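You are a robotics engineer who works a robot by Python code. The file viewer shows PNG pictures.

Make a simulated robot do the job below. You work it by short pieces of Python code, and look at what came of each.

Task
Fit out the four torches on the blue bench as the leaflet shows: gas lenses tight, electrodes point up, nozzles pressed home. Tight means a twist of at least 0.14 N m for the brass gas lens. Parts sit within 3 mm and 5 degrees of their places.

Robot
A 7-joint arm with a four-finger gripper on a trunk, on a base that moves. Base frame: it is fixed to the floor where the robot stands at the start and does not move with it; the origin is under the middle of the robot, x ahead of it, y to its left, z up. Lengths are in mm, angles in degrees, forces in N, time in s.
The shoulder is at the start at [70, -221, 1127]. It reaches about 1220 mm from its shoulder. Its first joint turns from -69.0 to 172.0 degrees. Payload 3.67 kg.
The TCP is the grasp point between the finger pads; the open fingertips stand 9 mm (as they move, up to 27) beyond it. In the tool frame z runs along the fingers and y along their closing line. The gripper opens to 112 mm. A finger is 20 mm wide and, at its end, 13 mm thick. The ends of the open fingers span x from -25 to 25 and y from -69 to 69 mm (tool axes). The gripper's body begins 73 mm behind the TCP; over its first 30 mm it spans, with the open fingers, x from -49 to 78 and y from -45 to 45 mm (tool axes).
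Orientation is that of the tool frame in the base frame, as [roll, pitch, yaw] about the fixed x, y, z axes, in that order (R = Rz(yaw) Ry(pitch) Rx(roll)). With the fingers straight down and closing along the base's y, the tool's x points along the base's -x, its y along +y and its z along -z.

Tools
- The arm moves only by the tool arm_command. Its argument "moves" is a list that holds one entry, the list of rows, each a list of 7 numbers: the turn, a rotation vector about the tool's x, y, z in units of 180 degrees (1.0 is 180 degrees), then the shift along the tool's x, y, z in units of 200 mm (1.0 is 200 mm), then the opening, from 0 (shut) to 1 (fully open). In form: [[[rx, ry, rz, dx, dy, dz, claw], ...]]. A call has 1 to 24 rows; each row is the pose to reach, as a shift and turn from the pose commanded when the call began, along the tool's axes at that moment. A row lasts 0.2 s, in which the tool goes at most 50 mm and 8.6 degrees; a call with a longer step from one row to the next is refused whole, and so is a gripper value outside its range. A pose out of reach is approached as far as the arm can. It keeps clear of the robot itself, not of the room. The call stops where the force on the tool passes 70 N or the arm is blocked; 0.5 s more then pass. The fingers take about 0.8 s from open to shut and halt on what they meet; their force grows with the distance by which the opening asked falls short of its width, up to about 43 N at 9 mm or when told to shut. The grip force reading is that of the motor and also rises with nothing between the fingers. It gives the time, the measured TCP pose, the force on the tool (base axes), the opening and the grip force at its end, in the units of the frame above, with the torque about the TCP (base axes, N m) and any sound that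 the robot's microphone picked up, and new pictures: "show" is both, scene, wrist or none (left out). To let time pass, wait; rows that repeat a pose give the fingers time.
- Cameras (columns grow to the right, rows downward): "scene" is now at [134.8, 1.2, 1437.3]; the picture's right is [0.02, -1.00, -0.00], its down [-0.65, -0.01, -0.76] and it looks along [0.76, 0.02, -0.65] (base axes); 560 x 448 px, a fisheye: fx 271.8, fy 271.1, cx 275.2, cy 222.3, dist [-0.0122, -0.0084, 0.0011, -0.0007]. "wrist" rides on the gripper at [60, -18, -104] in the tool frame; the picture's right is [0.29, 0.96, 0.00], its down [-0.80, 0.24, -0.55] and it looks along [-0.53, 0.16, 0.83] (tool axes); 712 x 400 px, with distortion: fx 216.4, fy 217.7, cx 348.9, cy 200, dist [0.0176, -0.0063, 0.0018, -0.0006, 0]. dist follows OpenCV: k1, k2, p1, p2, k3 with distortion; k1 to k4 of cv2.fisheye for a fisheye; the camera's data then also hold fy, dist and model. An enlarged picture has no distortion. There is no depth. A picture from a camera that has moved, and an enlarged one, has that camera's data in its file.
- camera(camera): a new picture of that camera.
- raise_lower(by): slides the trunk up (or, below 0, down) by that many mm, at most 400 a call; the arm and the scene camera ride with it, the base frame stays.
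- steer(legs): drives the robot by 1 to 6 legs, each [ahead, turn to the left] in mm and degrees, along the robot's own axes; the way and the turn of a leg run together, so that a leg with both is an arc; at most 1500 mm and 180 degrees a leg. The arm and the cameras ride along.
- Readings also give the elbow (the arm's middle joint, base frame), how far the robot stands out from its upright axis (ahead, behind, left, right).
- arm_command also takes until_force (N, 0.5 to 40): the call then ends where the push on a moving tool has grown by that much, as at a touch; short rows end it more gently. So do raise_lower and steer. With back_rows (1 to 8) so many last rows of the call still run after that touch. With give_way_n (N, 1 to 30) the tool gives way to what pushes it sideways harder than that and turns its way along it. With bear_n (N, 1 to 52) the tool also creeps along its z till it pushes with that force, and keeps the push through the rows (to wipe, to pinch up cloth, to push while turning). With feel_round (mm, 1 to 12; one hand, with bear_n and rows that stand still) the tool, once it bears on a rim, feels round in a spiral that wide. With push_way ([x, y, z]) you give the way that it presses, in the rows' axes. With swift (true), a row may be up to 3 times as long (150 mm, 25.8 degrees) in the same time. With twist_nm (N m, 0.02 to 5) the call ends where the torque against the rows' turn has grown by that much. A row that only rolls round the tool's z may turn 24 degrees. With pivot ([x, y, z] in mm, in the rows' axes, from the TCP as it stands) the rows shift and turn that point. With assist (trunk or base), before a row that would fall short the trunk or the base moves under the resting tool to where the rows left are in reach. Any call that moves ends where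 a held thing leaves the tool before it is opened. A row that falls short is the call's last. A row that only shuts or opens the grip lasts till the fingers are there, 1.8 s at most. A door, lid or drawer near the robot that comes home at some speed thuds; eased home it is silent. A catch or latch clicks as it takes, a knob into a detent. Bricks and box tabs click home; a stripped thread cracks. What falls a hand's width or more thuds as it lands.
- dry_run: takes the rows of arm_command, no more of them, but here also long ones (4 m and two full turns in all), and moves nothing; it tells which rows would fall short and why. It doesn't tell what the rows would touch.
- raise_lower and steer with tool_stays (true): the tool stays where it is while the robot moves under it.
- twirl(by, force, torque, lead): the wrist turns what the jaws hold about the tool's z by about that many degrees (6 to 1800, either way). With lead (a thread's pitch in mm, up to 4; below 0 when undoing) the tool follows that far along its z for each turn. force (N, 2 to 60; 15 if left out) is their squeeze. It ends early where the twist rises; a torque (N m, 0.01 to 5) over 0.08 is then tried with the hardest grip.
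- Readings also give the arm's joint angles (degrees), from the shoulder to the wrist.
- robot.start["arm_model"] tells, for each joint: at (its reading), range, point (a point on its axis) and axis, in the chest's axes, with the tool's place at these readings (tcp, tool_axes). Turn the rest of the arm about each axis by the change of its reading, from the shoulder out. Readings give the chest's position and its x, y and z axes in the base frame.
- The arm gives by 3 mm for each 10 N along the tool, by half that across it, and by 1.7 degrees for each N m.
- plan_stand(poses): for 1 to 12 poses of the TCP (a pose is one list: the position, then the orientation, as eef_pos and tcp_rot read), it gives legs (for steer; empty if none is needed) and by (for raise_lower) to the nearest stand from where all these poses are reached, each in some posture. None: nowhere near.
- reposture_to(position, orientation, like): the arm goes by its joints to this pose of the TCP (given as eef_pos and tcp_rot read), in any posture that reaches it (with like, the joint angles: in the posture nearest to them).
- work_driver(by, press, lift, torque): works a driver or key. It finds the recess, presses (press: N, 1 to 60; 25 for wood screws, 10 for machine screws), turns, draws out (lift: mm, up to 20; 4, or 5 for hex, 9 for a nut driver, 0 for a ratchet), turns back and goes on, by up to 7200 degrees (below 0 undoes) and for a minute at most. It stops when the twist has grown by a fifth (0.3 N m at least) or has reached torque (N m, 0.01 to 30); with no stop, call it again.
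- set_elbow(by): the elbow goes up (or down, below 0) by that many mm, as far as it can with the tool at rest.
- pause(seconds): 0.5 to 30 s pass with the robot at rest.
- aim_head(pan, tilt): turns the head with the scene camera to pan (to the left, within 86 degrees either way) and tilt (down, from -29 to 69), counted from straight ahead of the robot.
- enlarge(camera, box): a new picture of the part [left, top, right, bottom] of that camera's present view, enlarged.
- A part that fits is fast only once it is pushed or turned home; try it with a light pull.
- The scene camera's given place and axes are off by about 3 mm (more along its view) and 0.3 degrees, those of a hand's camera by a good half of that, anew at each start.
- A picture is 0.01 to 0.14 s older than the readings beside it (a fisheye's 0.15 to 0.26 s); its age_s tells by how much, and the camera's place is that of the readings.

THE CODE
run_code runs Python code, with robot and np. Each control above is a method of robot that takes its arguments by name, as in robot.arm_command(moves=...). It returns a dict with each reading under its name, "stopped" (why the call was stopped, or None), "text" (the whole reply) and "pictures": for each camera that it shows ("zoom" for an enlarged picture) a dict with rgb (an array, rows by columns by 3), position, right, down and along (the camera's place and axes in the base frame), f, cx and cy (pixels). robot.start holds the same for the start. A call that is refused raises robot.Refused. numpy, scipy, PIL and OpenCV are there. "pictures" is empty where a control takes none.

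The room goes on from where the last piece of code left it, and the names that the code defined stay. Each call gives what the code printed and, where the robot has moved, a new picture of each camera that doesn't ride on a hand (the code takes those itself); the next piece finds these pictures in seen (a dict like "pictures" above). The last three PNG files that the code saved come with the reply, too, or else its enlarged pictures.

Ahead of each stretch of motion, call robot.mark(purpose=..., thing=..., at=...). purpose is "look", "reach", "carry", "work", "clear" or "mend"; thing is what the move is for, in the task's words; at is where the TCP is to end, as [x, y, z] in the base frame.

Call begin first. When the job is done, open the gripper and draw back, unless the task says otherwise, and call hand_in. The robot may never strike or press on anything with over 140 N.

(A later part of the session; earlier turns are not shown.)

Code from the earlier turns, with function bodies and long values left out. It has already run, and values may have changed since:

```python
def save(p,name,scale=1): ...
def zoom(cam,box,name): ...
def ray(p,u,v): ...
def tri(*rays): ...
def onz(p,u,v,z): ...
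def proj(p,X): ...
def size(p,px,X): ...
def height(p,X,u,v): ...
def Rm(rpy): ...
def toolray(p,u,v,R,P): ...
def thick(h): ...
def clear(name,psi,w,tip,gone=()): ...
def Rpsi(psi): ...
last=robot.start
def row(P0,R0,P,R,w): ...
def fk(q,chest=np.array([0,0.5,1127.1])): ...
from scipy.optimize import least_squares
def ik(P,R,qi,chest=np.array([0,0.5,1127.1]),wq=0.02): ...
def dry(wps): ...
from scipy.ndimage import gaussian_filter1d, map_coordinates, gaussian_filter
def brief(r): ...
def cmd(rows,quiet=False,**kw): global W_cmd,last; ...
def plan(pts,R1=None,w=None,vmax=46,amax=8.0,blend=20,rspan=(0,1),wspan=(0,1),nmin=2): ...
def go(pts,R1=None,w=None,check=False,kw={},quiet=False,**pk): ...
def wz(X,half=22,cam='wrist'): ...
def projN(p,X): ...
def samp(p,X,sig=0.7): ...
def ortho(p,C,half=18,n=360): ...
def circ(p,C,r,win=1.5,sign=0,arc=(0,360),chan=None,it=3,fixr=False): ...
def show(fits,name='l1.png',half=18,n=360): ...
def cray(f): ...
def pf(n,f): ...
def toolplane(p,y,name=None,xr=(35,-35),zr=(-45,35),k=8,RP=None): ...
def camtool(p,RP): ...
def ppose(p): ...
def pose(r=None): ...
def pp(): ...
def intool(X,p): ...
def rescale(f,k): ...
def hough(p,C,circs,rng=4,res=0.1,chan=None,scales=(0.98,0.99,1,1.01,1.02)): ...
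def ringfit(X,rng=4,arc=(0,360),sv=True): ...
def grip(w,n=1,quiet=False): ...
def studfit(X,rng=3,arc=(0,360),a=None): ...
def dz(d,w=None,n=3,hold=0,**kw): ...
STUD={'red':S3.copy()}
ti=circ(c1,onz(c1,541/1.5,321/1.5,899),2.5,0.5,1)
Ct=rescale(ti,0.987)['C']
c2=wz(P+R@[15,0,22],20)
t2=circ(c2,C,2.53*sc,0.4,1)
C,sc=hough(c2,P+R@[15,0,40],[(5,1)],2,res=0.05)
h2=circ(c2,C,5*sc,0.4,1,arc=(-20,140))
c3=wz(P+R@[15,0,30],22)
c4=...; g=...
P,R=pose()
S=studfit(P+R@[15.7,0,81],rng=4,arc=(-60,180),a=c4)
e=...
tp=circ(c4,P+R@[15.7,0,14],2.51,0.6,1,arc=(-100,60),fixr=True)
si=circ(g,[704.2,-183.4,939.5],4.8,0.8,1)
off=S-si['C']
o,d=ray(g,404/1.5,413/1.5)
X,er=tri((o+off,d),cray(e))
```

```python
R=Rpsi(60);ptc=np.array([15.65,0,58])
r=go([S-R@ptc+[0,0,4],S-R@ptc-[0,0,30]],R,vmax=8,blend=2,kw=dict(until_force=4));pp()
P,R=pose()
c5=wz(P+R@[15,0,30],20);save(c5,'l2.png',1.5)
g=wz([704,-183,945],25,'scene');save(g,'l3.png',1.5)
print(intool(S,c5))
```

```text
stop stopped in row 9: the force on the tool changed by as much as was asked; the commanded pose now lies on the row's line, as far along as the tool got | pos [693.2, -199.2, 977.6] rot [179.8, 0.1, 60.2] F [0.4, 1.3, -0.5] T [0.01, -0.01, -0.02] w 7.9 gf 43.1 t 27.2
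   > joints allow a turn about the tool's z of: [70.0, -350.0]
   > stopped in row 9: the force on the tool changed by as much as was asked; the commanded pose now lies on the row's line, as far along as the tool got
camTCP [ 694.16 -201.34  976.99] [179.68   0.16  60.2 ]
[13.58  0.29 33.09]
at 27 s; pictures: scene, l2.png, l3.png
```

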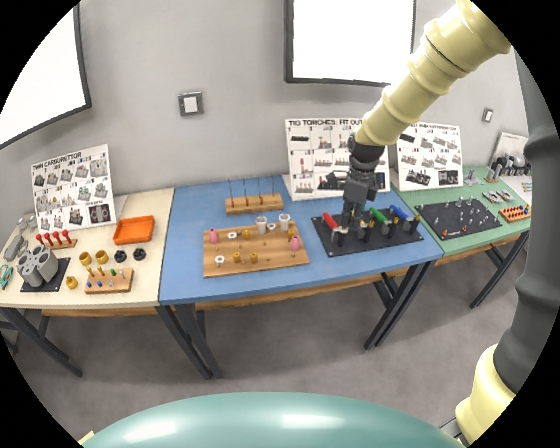

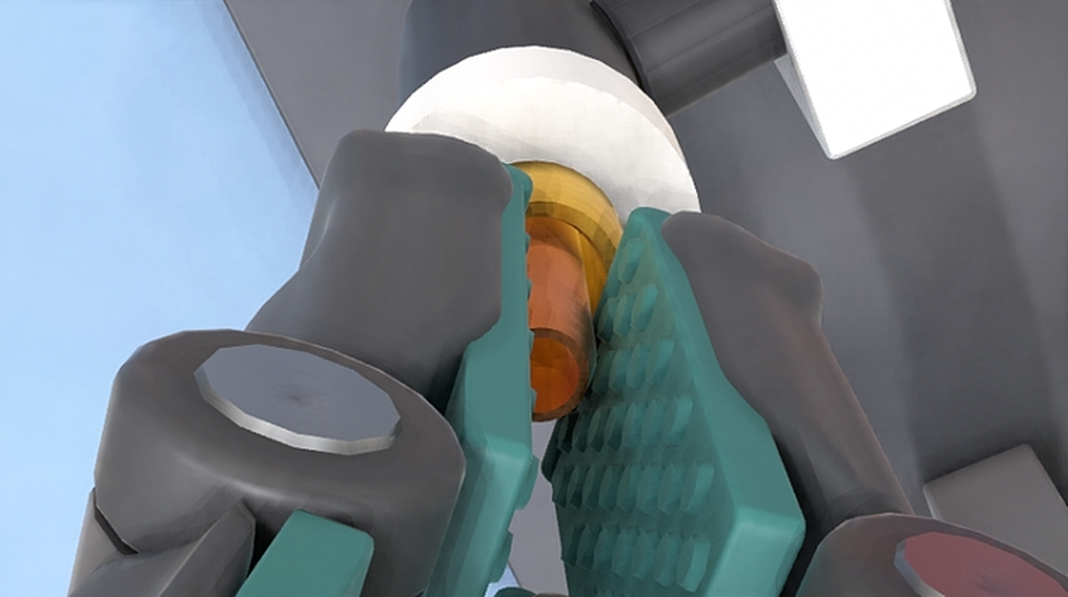

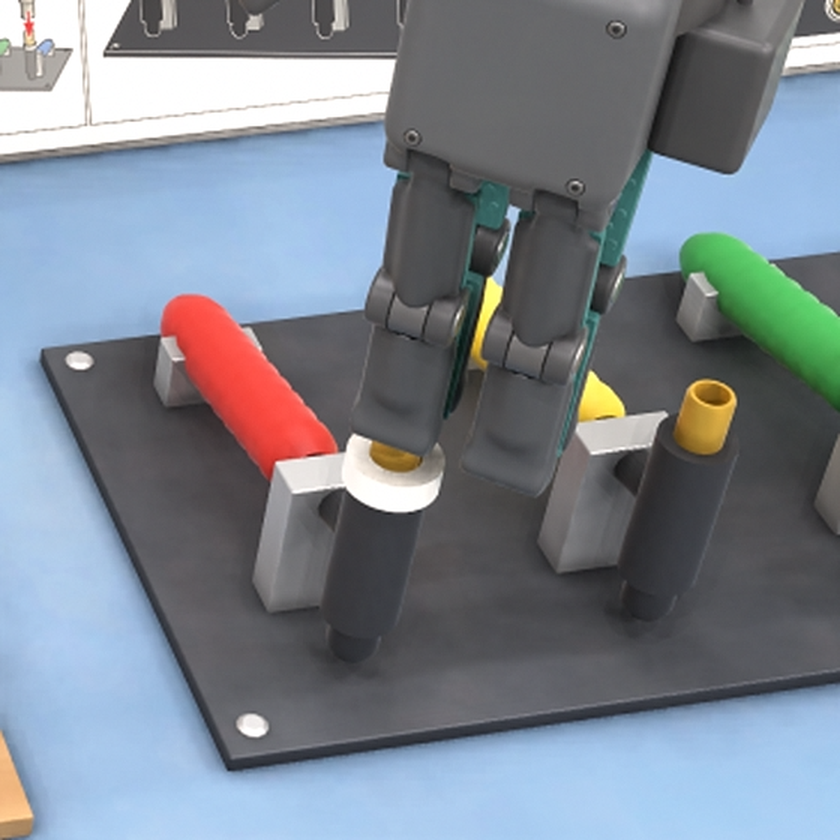

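```python
P,R=pose()
for zt in (32,33.5):
    X=P+R@[15,0.3,zt]
    so=circ(c5,X,6.0,0.9,0,arc=(-5,60),fixr=True);si=circ(c5,X,4.86,0.9,0,arc=(-20,60),fixr=True)
    ro=circ(c5,X-[0,0,7.2],13,1.5,-1,arc=(0,100))
    print(zt,intool(so['C'],c5),intool(si['C'],c5),intool(ro['C'],c5),ro['r'])
tp=circ(c5,P+R@[15.7,0,14],2.51,0.6,1,arc=(-100,60),fixr=True);print('top',intool(tp['C'],c5))
show([[so,si,ro],[tp]],half=16,n=500)
```

```text
32 [15.45  0.15 32.  ] [15.32  0.15 32.  ] [18.   -0.97 39.18] 11.879600149285643
33.5 [15.02  0.4  33.5 ] [14.87  0.41 33.5 ] [17.15 -0.98 40.69] 12.467577127644406
top [16.    0.48 14.  ]
at 27 s; pictures: l1.png
```

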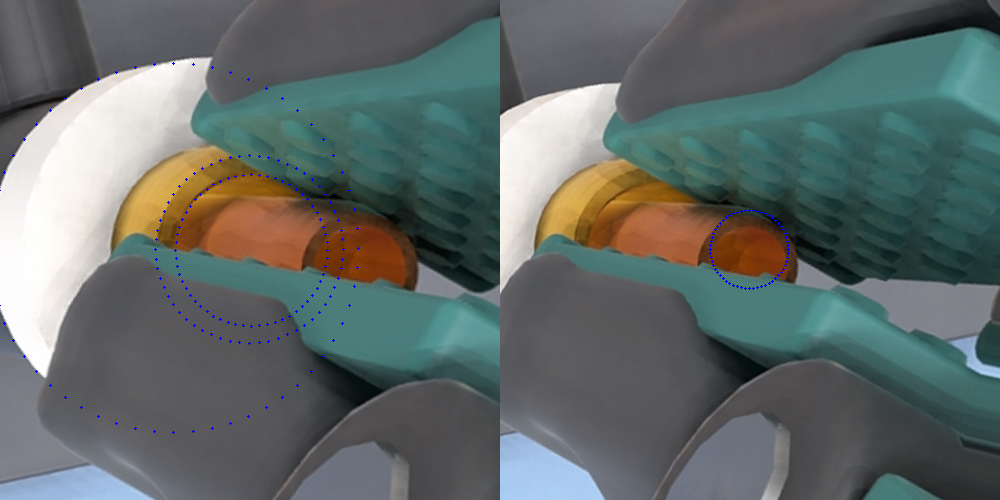

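```python
robot.mark(purpose='work',thing='collet in the red torch',at=[693,-200,976])
rows=[[0,0,0,-0.5/200,0,d/200,0] for d in (0.5,2,3.5,3.5,3.5)]
r=cmd(rows);pp()
P,R=pose();c6=wz(P+R@[15,0,30],20);save(c6,'l2.png',1.5)
X=P+R@[15,0.3,32.5]
so=circ(c6,X,6.0,0.9,0,arc=(-5,60),fixr=True);print(intool(so['C'],c6))
tp=circ(c6,P+R@[15.7,0,14],2.51,0.6,1,arc=(-100,60),fixr=True);print('top',intool(tp['C'],c6))
```

```text
stop None | pos [692.6, -199.6, 975.7] rot [179.6, -0.1, 60.2] F [2.5, 1.4, 3.7] T [0.09, -0.1, -0.03] w 7.9 gf 43.7 t 28.3
   > mean force: [2.54, 1.11, 3.26]
   > joints allow a turn about the tool's z of: [70.0, -350.0]
camTCP [ 693.5  -202.58  974.54] [179.65  -0.08  60.2 ]
[14.83  0.66 32.5 ]
top [15.94  0.49 14.  ]
at 28 s; pictures: scene, l2.png
```

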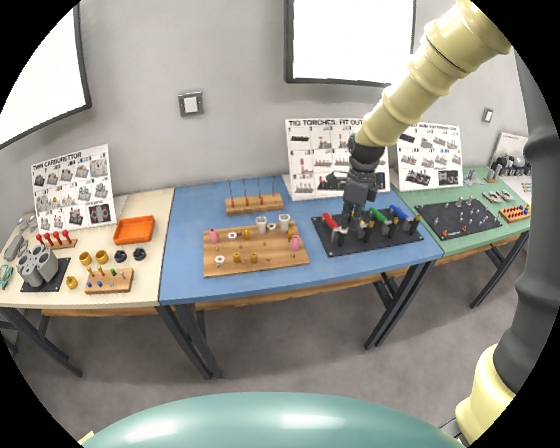

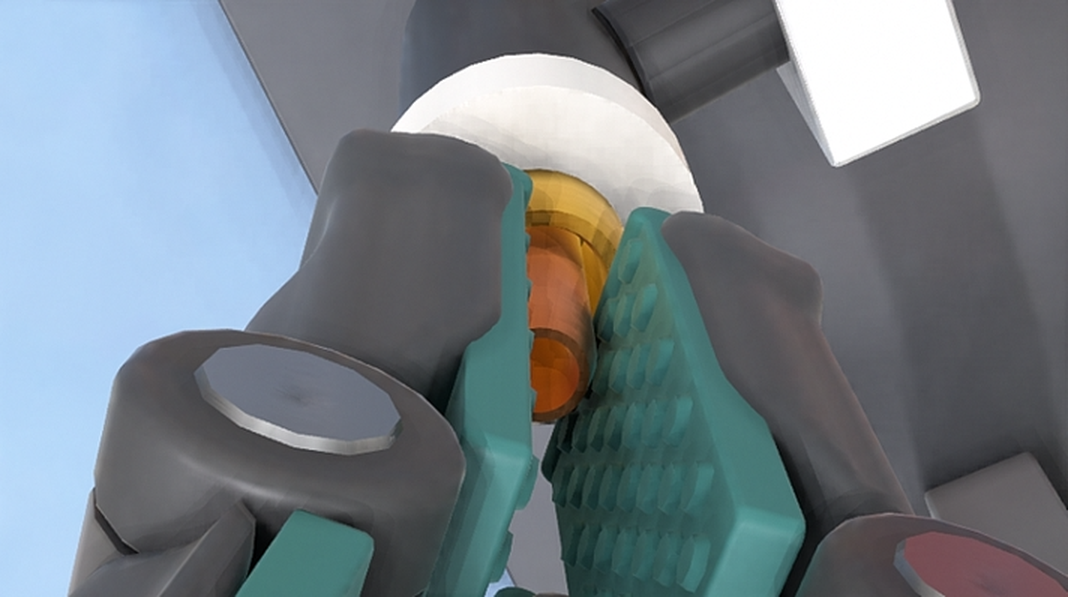

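```python
r=cmd([[0,0,0,0,0,0,0]]*6,bear_n=6,give_way_n=1.5);pp()
P,R=pose();c7=wz(P+R@[15,0,30],20);save(c7,'l2.png',1.5)
X=P+R@[15,0.3,30]
so=circ(c7,X,6.0,0.9,0,arc=(-5,60),fixr=True);print(intool(so['C'],c7))
tp=circ(c7,P+R@[15.7,0,14],2.51,0.6,1,arc=(-100,60),fixr=True);print('top',intool(tp['C'],c7))
```

```text
stop None | pos [692.7, -199.7, 975.7] rot [179.7, -0.1, 60.2] F [-0.6, 1.2, 6.2] T [0.08, -0.01, -0.03] w 7.9 gf 42.4 t 29.7
   > mean force: [0.57, 0.63, 5.44]
   > joints allow a turn about the tool's z of: [70.0, -350.0]
camTCP [ 693.64 -202.7   974.51] [179.77  -0.06  60.24]
[14.21  0.24 30.  ]
top [15.99  0.5  14.  ]
at 30 s; pictures: scene, l2.png
```

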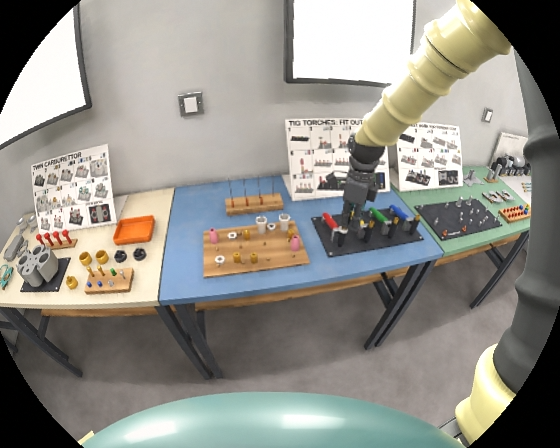

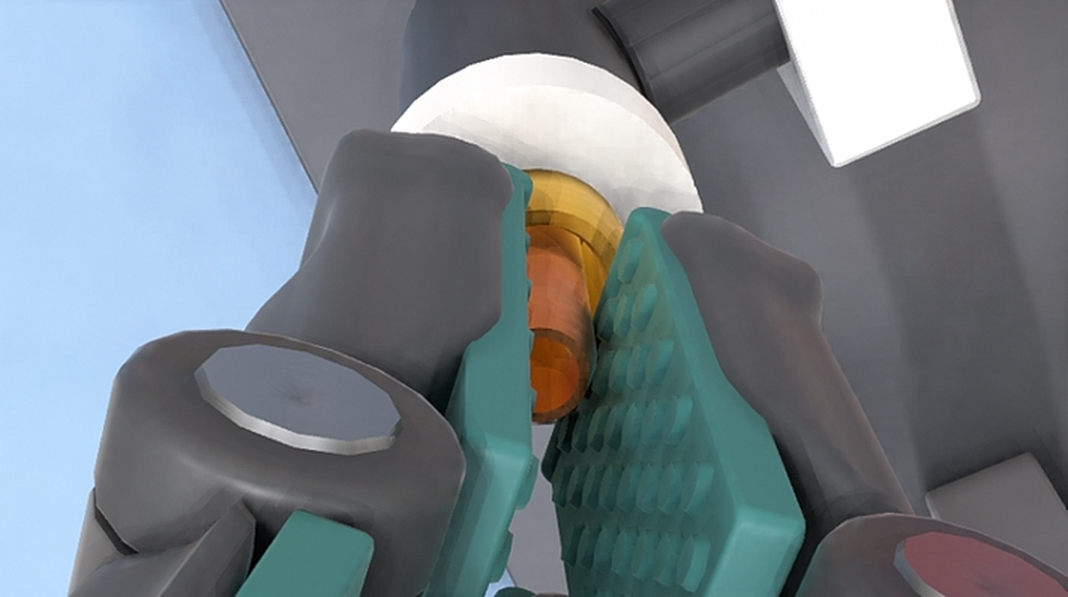

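```python
robot.mark(purpose='clear',thing='collet in the red torch',at=[693,-200,1005])
grip(17,quiet=True)
robot.mark(purpose='reach',thing='brass gas lens for the red torch',at=[738,93,897])
P,R=pose();R=Rpsi(125)
r=go([P+[0,0,36],[730,40,985],[738,93,945]],R,28,blend=24,rspan=(0.12,0.9),wspan=(0.2,0.8),check=True);pp()
n1=wz([738,93,880],26);save(n1,'l2.png',1.5)
w=robot.camera(camera='wrist')['pictures']['wrist'];save(w,'w0.png',1.5)
g=wz([704,-183,945],25,'scene');save(g,'l3.png',1)
```

```text
stop None | pos [738.6, 96.9, 942.9] rot [-179.9, -0.1, 125.0] F [-0.1, -0.4, 0.6] T [0.0, -0.02, -0.01] w 27.6 gf 0.1 t 33.6
   > joints allow a turn about the tool's z of: [60.0, -300.0]
camTCP [739.36  96.08 942.56] [-179.97    0.07  124.96]
at 34 s; pictures: scene, l2.png, w0.png, l3.png
```

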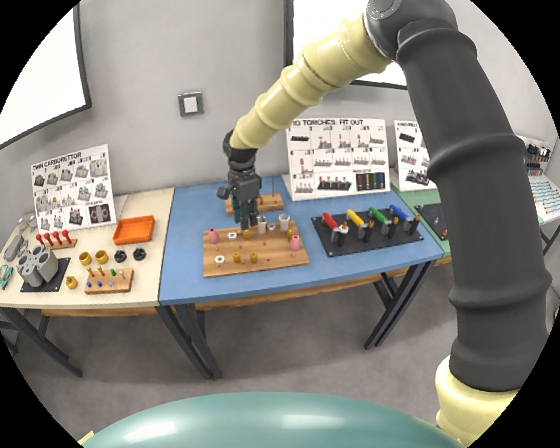

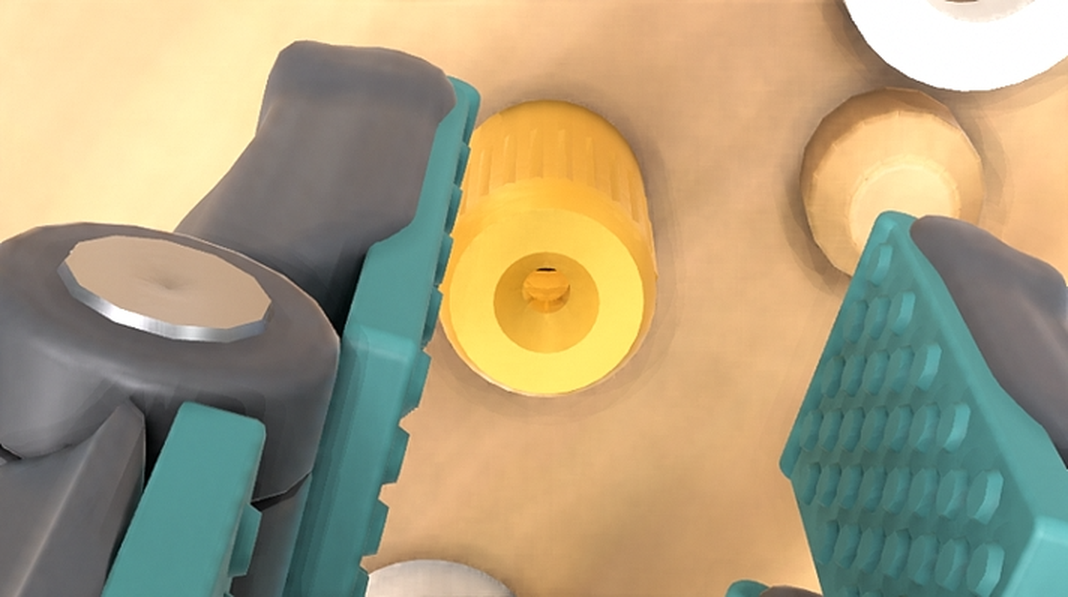

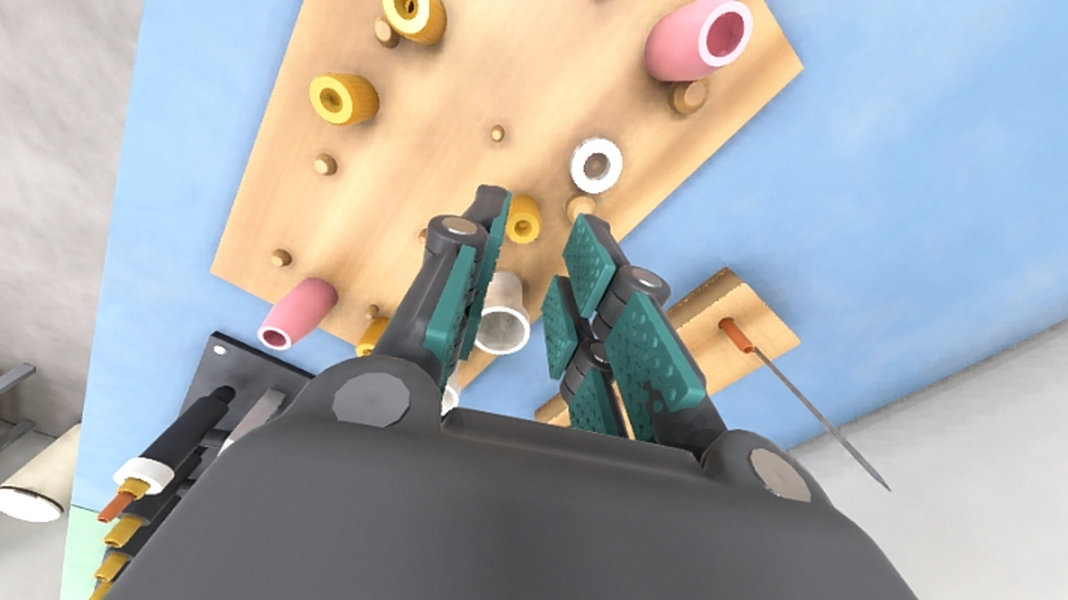

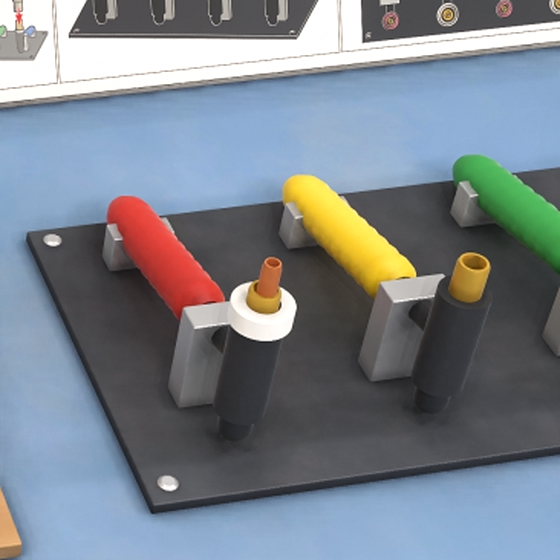

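```python
Cr2=ringfit([741,141,867.5],sv=False)
zb=Cr2[2]-7.9
X=onz(n1,547/1.5,302/1.5,zb+29)
li=circ(n1,X,4.3,0.6,1);lo=circ(n1,li['C'],8,0.6,-1);pf('sink',li);pf('top',lo)
lb=circ(n1,[*li['C'][:2],zb],9.3,1.2,0,arc=(50,160),chan=[0,0,1]);pf('foot',lb)
print(tri(cray(li),(lb['C'],np.array([0,0,1.]))),intool(li['C'],n1))
show([[li,lo,lb]],half=22,n=600)
```

```text
in C [740.74 141.23 866.74] r 7.05 res 0.01
out C [740.74 141.22 866.74] r 13.01 res 0.02
ring top [740.74 141.23 866.74] in tool [36.3  27.04 75.76]
sink C [736.62  95.51 887.84] r 4.52 res 0.01
top C [736.63  95.5  887.84] r 8.29 res 0.01
foot C [737.18  94.91 858.84] r 9.88 res 0.03
(array([737.22,  94.96, 885.76]), [0.06, 0.06]) [ 1.17 -2.54 54.72]
at 34 s; pictures: l1.png
```

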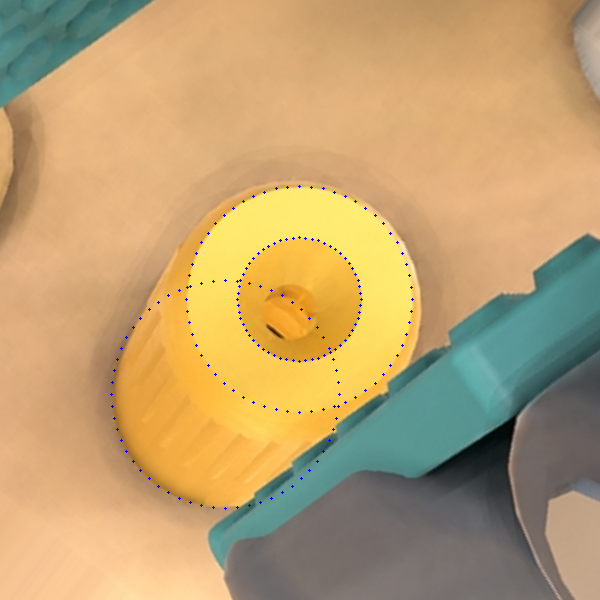

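```python
LI,LO=4.54,8.33
def lensfit(X,rng=4,a=None,arc=(0,360),sv=True):
    a=a or wz(X,20);C,sc=hough(a,X,[(LI,0),(LO,0)],rng,res=0.08)
    i=circ(a,C,LI*sc,0.4,0,arc=arc);o=circ(a,i['C'],LO*sc,0.4,0,arc=arc)
    k=(LI+LO)/(i['r']+o['r']);i=rescale(i,k);o=rescale(o,k)
    pf('in',i);pf('out',o);C=(i['C']+o['C'])/2;print('lens top',C,'in tool',intool(C,a))
    show([[i,o]],half=14)
    if sv: save(a,'l2.png',1.3)
    return C
Lt=np.array([736.86,95.3,887.0]);R=Rpsi(125)
r=go([Lt+[0,0,34],Lt+[0,0,9]],R,28,vmax=22,blend=8);pp()
C=lensfit(Lt);t=intool(C,robot.camera(camera='wrist')['pictures']['wrist'])
if abs(t[0])<2 and abs(t[1])<2 and 7<t[2]<11:
    grip(8);pp();C=lensfit(C)
```

```text
stop None | pos [735.0, 96.1, 896.3] rot [180.0, -0.1, 124.9] F [-0.2, 0.1, 0.1] T [-0.04, 0.01, -0.02] w 27.6 gf 0.0 t 34.7
   > joints allow a turn about the tool's z of: [60.0, -300.0]
camTCP [735.83  94.86 897.46] [179.95   0.04 124.93]
in C [735.69  94.43 887.83] r 4.54 res 0.01
out C [735.71  94.4  887.83] r 8.33 res 0.02
lens top [735.7   94.41 887.83] in tool [-0.29 -0.37  9.64]
stop None | pos [733.7, 95.4, 898.9] rot [-180.0, -0.1, 124.9] F [0.9, -0.2, 1.4] T [0.03, 0.05, -0.02] w 16.1 gf 30.7 t 35.4
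   > mean force: [0.01, -0.06, -0.26]
   > joints allow a turn about the tool's z of: [60.0, -300.0]
camTCP [736.01  95.51 897.73] [179.93  -0.09 125.08]
in C [736.07  95.15 887.62] r 4.54 res 0.01
out C [736.04  95.11 887.62] r 8.33 res 0.02
lens top [736.06  95.13 887.62] in tool [-0.35 -0.2  10.11]
at 35 s; pictures: scene, l1.png, l2.png
```

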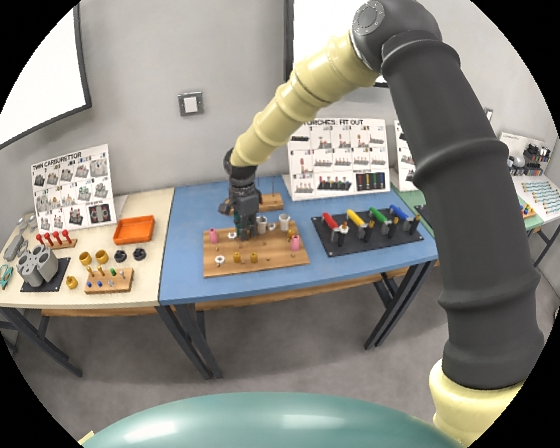

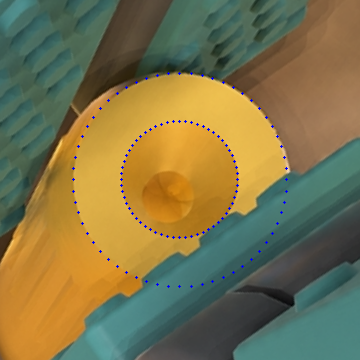

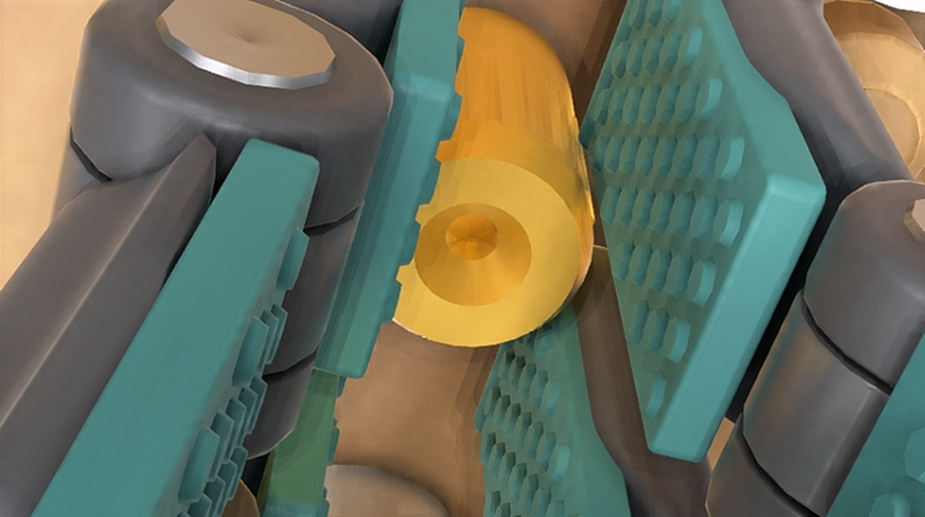

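```python
robot.mark(purpose='carry',thing='brass gas lens onto the red torch',at=[701.5,-188.5,982])
P,R=pose();R=Rpsi(235)
r=go([P+[0,0,70],[708,-130,1028],STUD['red']+[0,0,80]],R,blend=26,rspan=(0.13,1),check=True);pp();print(r['joint angles'])
P,R=pose()
n2=wz(P+R@[0,0,62],24);save(n2,'l3.png',1.5)
C=lensfit(P+R@[-0.35,-0.2,10],rng=1.5,sv=False)
g=wz([704,-183,960],30,'scene');save(g,'l2.png',1.3)
```

```text
stop None | pos [698.6, -189.1, 1024.3] rot [179.7, -0.1, -125.0] F [-0.3, 0.2, -0.5] T [-0.03, 0.02, -0.01] w 15.6 gf 31.0 t 39.4
   > joints allow a turn about the tool's z of: [240.0, -170.0]
camTCP [ 696.86 -188.97 1024.72] [ 179.77   -0.06 -125.07]
[137.0, 35.8, 40.8, 108.8, -57.6, -65.6, -5.7]
in C [ 697.23 -188.64 1014.39] r 4.55 res 0.01
out C [ 697.23 -188.65 1014.39] r 8.32 res 0.02
lens top [ 697.23 -188.64 1014.39] in tool [-0.49 -0.16 10.33]
at 39 s; pictures: scene, l3.png, l1.png, l2.png
```

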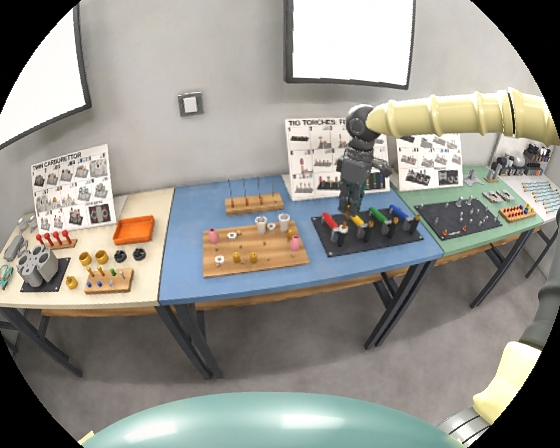

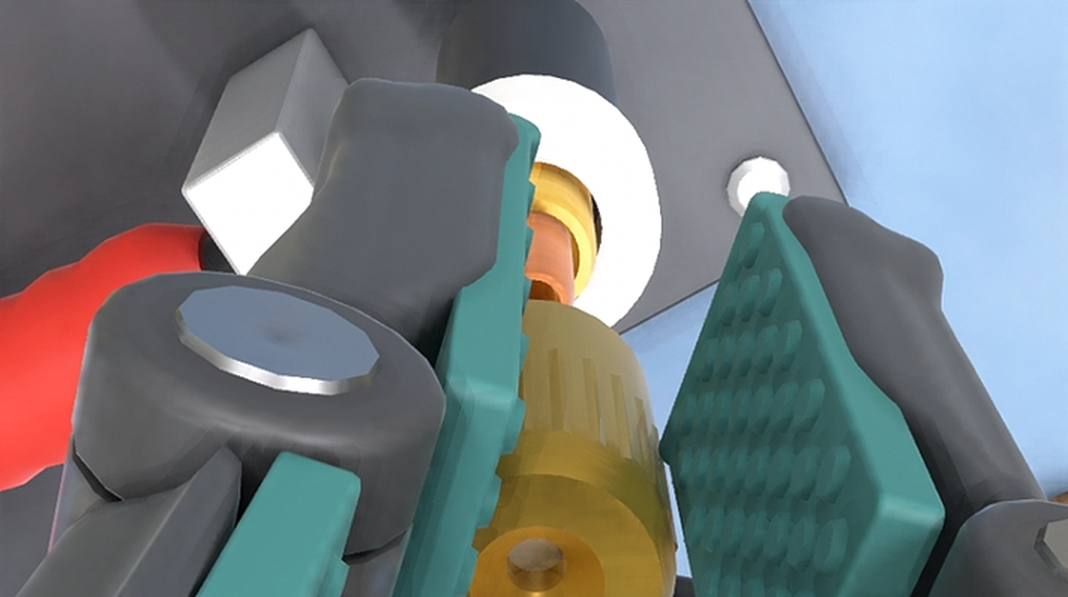

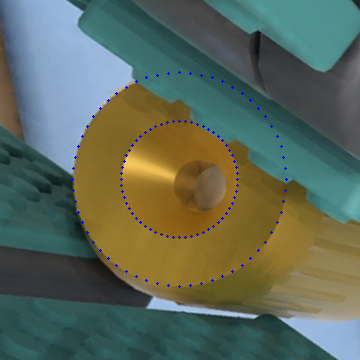

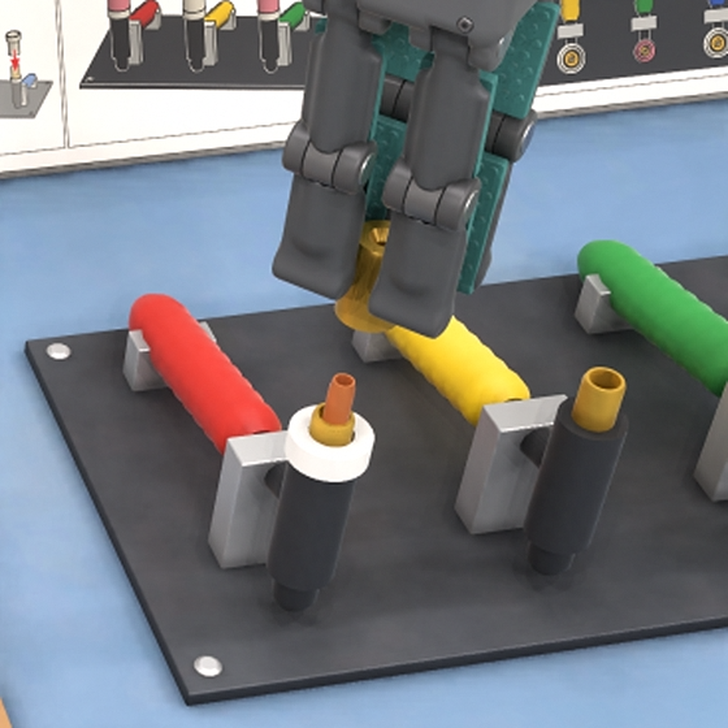

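```python
P,R=pose()
X0=np.array([697.5,-189,945.2])
C,sc=hough(n2,X0-[0,0,7.2],[(12.99,-1)],4,scales=(1,))
ro=circ(n2,C,12.99,0.6,-1,arc=(100,200));pf('ring',ro);print(intool(ro['C'],n2))
so=circ(n2,[*ro['C'][:2],945.2],6.0,0.9,0,arc=(110,225),fixr=True);si=circ(n2,so['C'],4.86,0.6,0,arc=(110,225),fixr=True)
pf('so',so);pf('si',si);print(intool(so['C'],n2),intool(si['C'],n2))
lb=circ(n2,P+R@[-0.35,-0.2,37],9.9,1.0,0,arc=(170,240),fixr=True);print('lens foot',intool(lb['C'],n2))
show([[so,si,ro,lb]],half=18,n=700)
```

```text
ring C [ 697.44 -188.88  938.  ] r 13.35 res 0.02
[-0.5  -0.77 86.71]
so C [ 696.55 -188.72  945.2 ] r 6.00 res 0.07
si C [ 697.03 -187.76  945.2 ] r 4.86 res 0.12
[-0.12  0.08 79.52] [-1.17  0.23 79.52]
lens foot [-0.55 -0.86 37.  ]
at 39 s; pictures: l1.png
```

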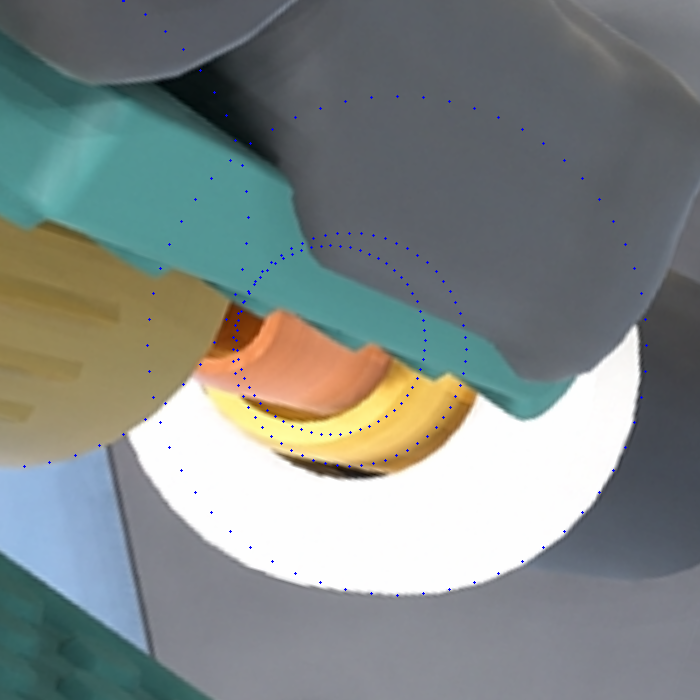

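```python
def multi(p,C,parts,win=1.2,it=4,freez=False):
    C=np.array(C,float);o=np.array(p['position'],float)
    for k in range(it):
        data=[]
        for dz_,r,arc,sign,chan in parts:
            th=np.radians(np.arange(arc[0],arc[1],3.));E=np.stack([np.cos(th),np.sin(th),0*th],1);t=np.linspace(-win,win,61)
            c=C+[0,0,dz_];S=samp(p,c+(r+t)[None,:,None]*E[:,None,:])
            if chan is not None:S=(S@np.array(chan,float))[...,None]
            G=np.gradient(S,axis=1);G=np.linalg.norm(G,axis=2) if sign==0 else sign*G.mean(2)
            G=gaussian_filter1d(G,1,axis=1);j=G.argmax(1);wt=np.clip(G.max(1),0,None);wt=np.minimum(wt/(np.median(wt)+1e-6),1)*((j>0)&(j<60))
            data.append((dz_,r,c+(r+t[j])[:,None]*E-o,wt))
        def res(a):
            z=a[2] if freez else C[2]
            return np.concatenate([wt*(np.linalg.norm(o[:2]+D[:,:2]*((z+dz_-o[2])/D[:,2:3])-a[:2],axis=1)-r) for dz_,r,D,wt in data])
        s=least_squares(res,C,loss='cauchy',f_scale=0.1);C[:2]=s.x[:2]
        if freez:C[2]=s.x[2]
        win=max(win*0.6,0.35)
    print('multi',C,'tool',intool(C,p),'res %.3f'%np.median(abs(s.fun)))
    return C,[dict(C=C+[0,0,d],r=r,p=p) for d,r,*_ in parts]
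S,fs=multi(n2,[697.3,-188,945.2],[(-7.2,6.5,(172,222),1,[0,0,1]),(-1,6.5,(108,148),1,[0,0,1]),(0,4.86,(125,160),1,[0,1,0])])
S_,fs2=multi(n2,S,[(-7.2,6.5,(172,222),1,[0,0,1]),(-1,6.5,(108,148),1,[0,0,1]),(0,4.86,(125,160),1,[0,1,0])],freez=True)
rr,fs3=multi(n2,S,[(-7.2,12.99,(115,155),-1,None),(-15.1,12.99,(170,260),-1,None)])
show([fs+fs3],half=18,n=700)
```

```text
multi [ 697.02 -187.12  945.2 ] tool [-1.69  0.61 79.52] res 0.094
multi [ 696.37 -191.83  959.06] tool [ 2.55 -1.51 65.66] res 0.088
multi [ 697.25 -186.76  945.2 ] tool [-2.12  0.63 79.52] res 0.042
at 39 s; pictures: l1.png
```

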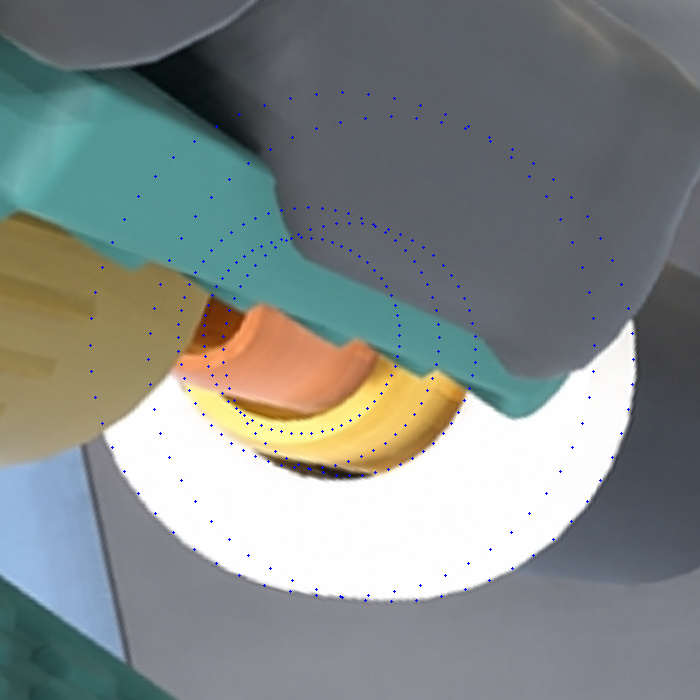

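```python
S,fs=multi(n2,[697.3,-187,945.2],[(-1,6.5,(100,135),1,[0,0,1]),(0,4.86,(120,160),1,[0,1,0]),(-7.2,7.07,(150,222),1,[0,0,1])],win=0.6)
show([fs],half=18,n=500)
S=(S+rr)/2;R=Rpsi(235);ptl=np.array([-0.35,-0.15,38])
r=go([S-R@ptl+[0,0,20]],R,vmax=14);pp()
n3=wz(S,20);save(n3,'l2.png',1.3)
rr2,fs3=multi(n3,S,[(-15.1,12.99,(175,262),-1,None),(-7.2,12.99,(125,155),-1,None)],win=2)
show([fs3],half=18,n=500,name='l3.png')
```

```text
multi [ 697.42 -186.67  945.2 ] tool [-2.29  0.54 79.52] res 0.036
stop None | pos [700.3, -187.1, 1003.5] rot [-179.8, 0.1, -125.1] F [0.3, 0.3, -0.5] T [0.01, -0.02, 0.01] w 15.6 gf 31.0 t 40.5
   > joints allow a turn about the tool's z of: [240.0, -170.0]
camTCP [ 699.1  -188.8  1003.41] [-179.9     0.14 -125.03]
multi [ 697.6  -185.89  945.2 ] tool [-1.38  3.   58.21] res 0.035
at 40 s; pictures: scene, l1.png, l2.png, l3.png
```

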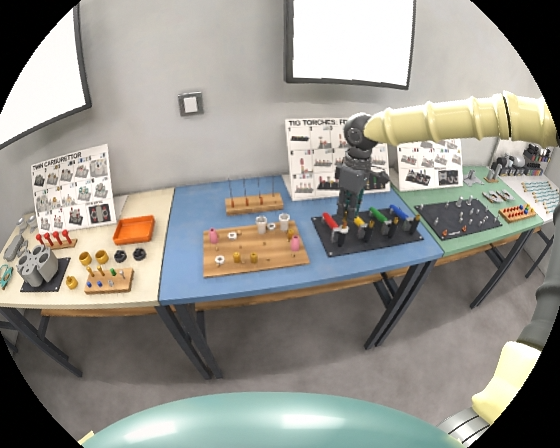

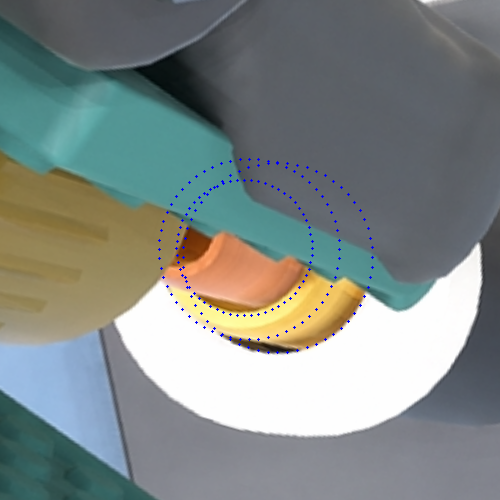

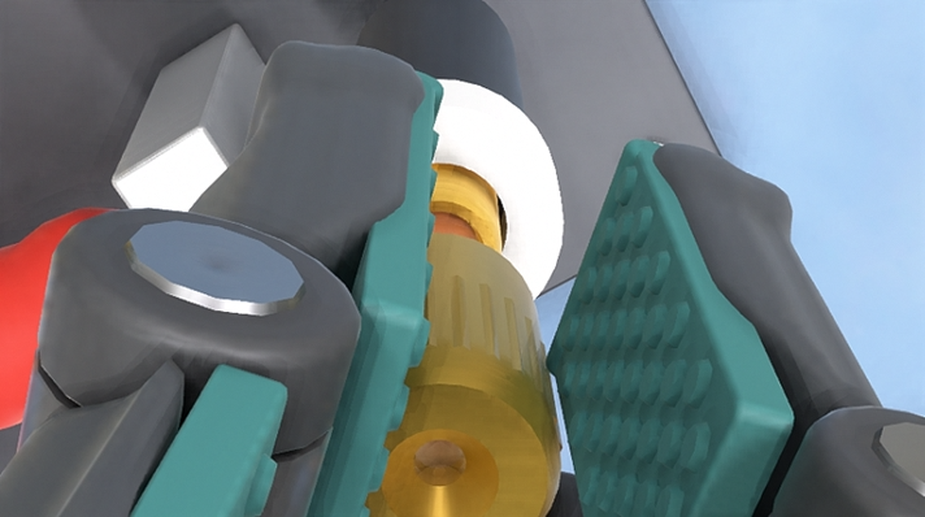

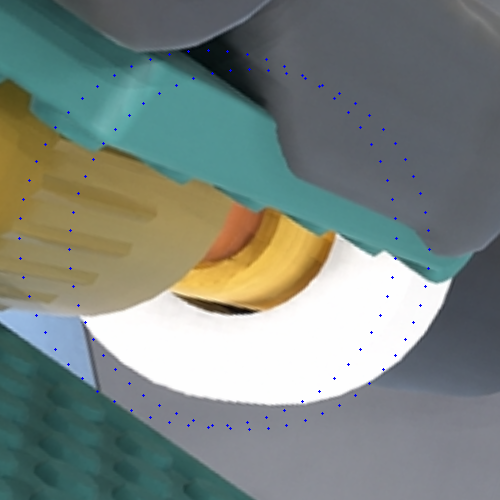

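```python
def psi_of(p):
    R=ppose(p)[1];return np.degrees(np.arctan2(R[1,0],R[0,0]))
def tfit(p,T,parts,rng=3,freez=False,win=0.5):
    """T: guess in tool frame; arcs in tool angles"""
    P,R=ppose(p);C=P+R@np.array(T,float);ps=psi_of(p)
    pb=[(d,r,(ps-a[1],ps-a[0]),s,c) for d,r,a,s,c in parts]
    g=np.arange(-rng,rng+.01,0.12);G=np.stack([*np.meshgrid(g,g,indexing='ij'),np.zeros((len(g),len(g)))],-1)
    sc=0
    for d,r,a,s,c in pb:
        th=np.radians(np.arange(a[0],a[1],3.));E=np.stack([np.cos(th),np.sin(th),0*th],1)
        X=C+[0,0,d]+G[:,:,None,:];D=samp(p,X+(r+.2)*E)-samp(p,X+(r-.2)*E)
        if c is not None:D=(D@np.array(c,float))[...,None]
        D=np.linalg.norm(D,axis=-1) if s==0 else s*D.mean(-1)
        sc=sc+np.tanh(D/40).sum(-1)
    j=np.unravel_index(sc.argmax(),sc.shape)
    return multi(p,C+G[j],pb,win=win,freez=freez)
RINGP=[(-15.1,12.99,(-10,60),-1,None),(-7.2,12.99,(80,105),-1,None),(-7.2,7.07,(13,80),1,[0,0,1])]
rr2,fs3=tfit(n3,[-0.35,-0.15,58.2],RINGP)
show([fs3],half=18,n=500,name='l3.png')
```

```text
multi [ 699.39 -187.96  945.21] tool [-0.71  0.34 58.2 ] res 0.070
at 40 s; pictures: l3.png
```

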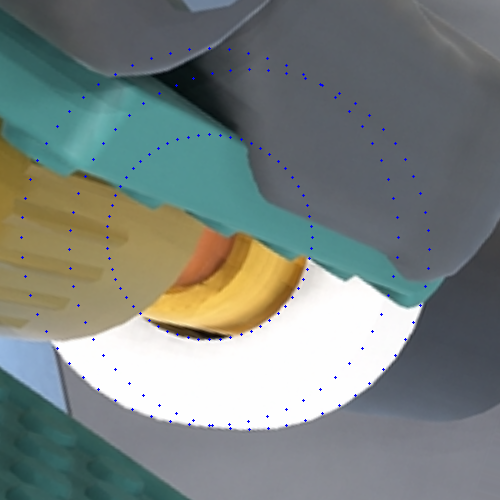

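```python
P,R=pose();S=P+R@[-0.65,0.15,58.2];R=Rpsi(235)
r=go([S-R@ptl+[0,0,14],S-R@ptl-[0,0,7]],R,vmax=6,blend=2,kw=dict(until_force=4));pp()
n4=wz(S,20);save(n4,'l2.png',1.3)
print('stud top in tool',intool(S,n4))
g=wz([704,-183,945],25,'scene');save(g,'l3.png',1.3)
```

```text
stop stopped in row 7: the force on the tool changed by as much as was asked; the commanded pose now lies on the row's line, as far along as the tool got | pos [700.0, -186.7, 980.9] rot [-179.8, 0.1, -125.1] F [-1.2, 1.6, -0.3] T [0.03, 0.02, 0.03] w 15.6 gf 30.7 t 42.3
   > joints allow a turn about the tool's z of: [240.0, -170.0]
   > stopped in row 7: the force on the tool changed by as much as was asked; the commanded pose now lies on the row's line, as far along as the tool got
camTCP [ 697.73 -186.06  981.13] [ 179.99    0.12 -125.13]
stud top in tool [ 0.74 -2.66 35.91]
at 42 s; pictures: scene, l2.png, l3.png
```

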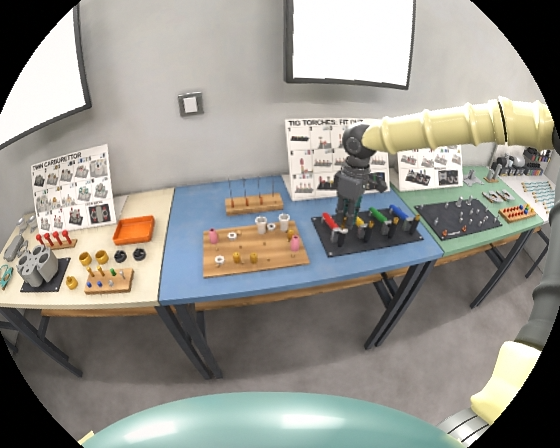

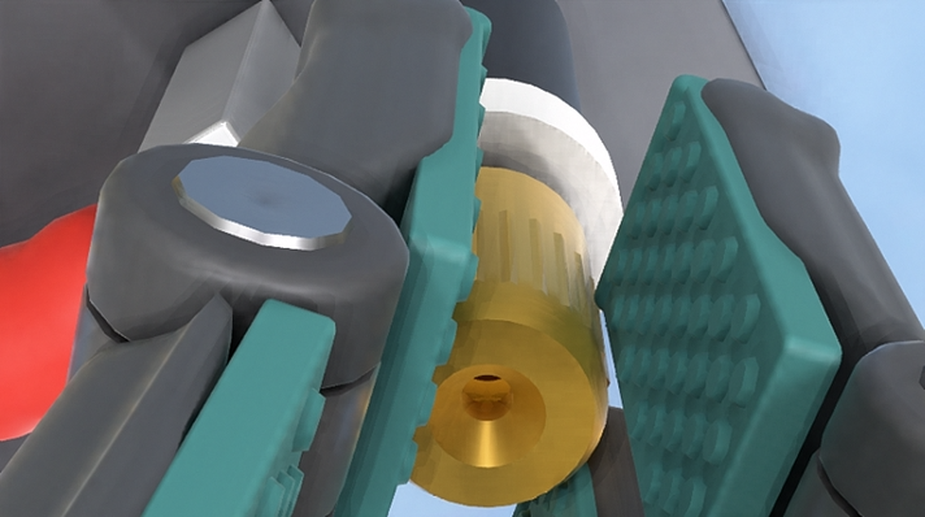

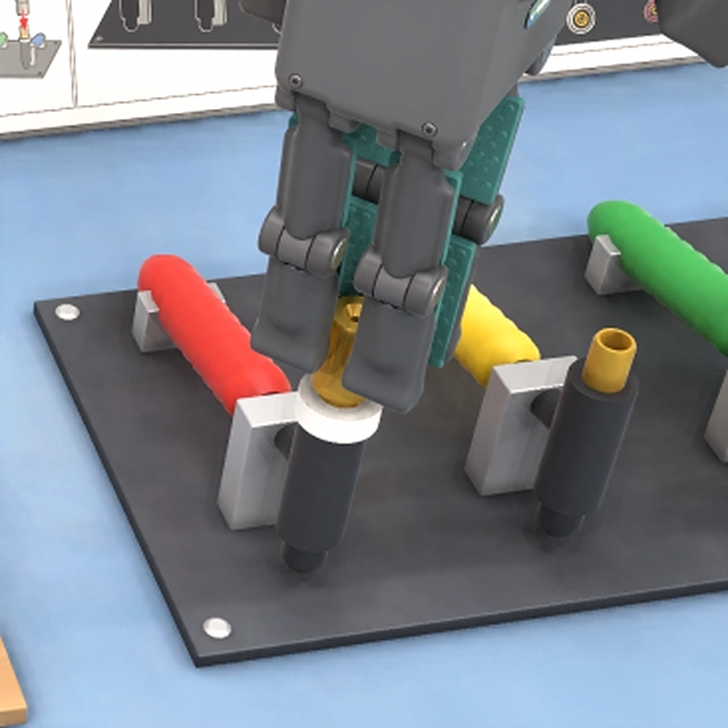

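```python
robot.mark(purpose='work',thing='screw the brass gas lens onto the red torch',at=[700,-187,976])
RB=[(-15.1,12.99,(0,45),-1,None),(-7.2,12.99,(5,45),0,None)]
a_,fa=tfit(n4,[-0.4,0,35.7],RB,rng=1.5);show([fa],half=18,n=500,name='l1.png')
z0=last['eef_pos'][2]
angs=np.cumsum([8,16]+[22]*9+[8]);print(angs)
def rollrow(a,w,d=0): return [0,0,float(a/180),0,0,d/200,w/112]
r=cmd([rollrow(a,8) for a in angs],bear_n=4,twist_nm=0.12);pp();print(r['joint angles'])
P,R=pose();n5=wz(P+R@[0,0,25],20);save(n5,'l2.png',1.3)
g=wz([704,-183,945],25,'scene');save(g,'l3.png',1.3)
```

```text
multi [ 698.04 -186.07  945.43] tool [-0.09 -0.27 35.7 ] res 0.040
[  8  24  46  68  90 112 134 156 178 200 222 230]
stop None | pos [701.4, -186.4, 979.9] rot [-179.8, -0.3, 5.1] F [2.7, 1.6, 1.9] T [0.14, -0.01, 0.04] w 15.6 gf 29.9 t 46.0
   > joints allow a turn about the tool's z of: [10.0, -360.0]
camTCP [ 699.68 -188.34  980.  ] [-179.79   -0.22    5.1 ]
[148.5, -10.3, -4.2, 109.8, 17.6, -40.0, 163.2]
at 46 s; pictures: scene, l1.png, l2.png, l3.png
```

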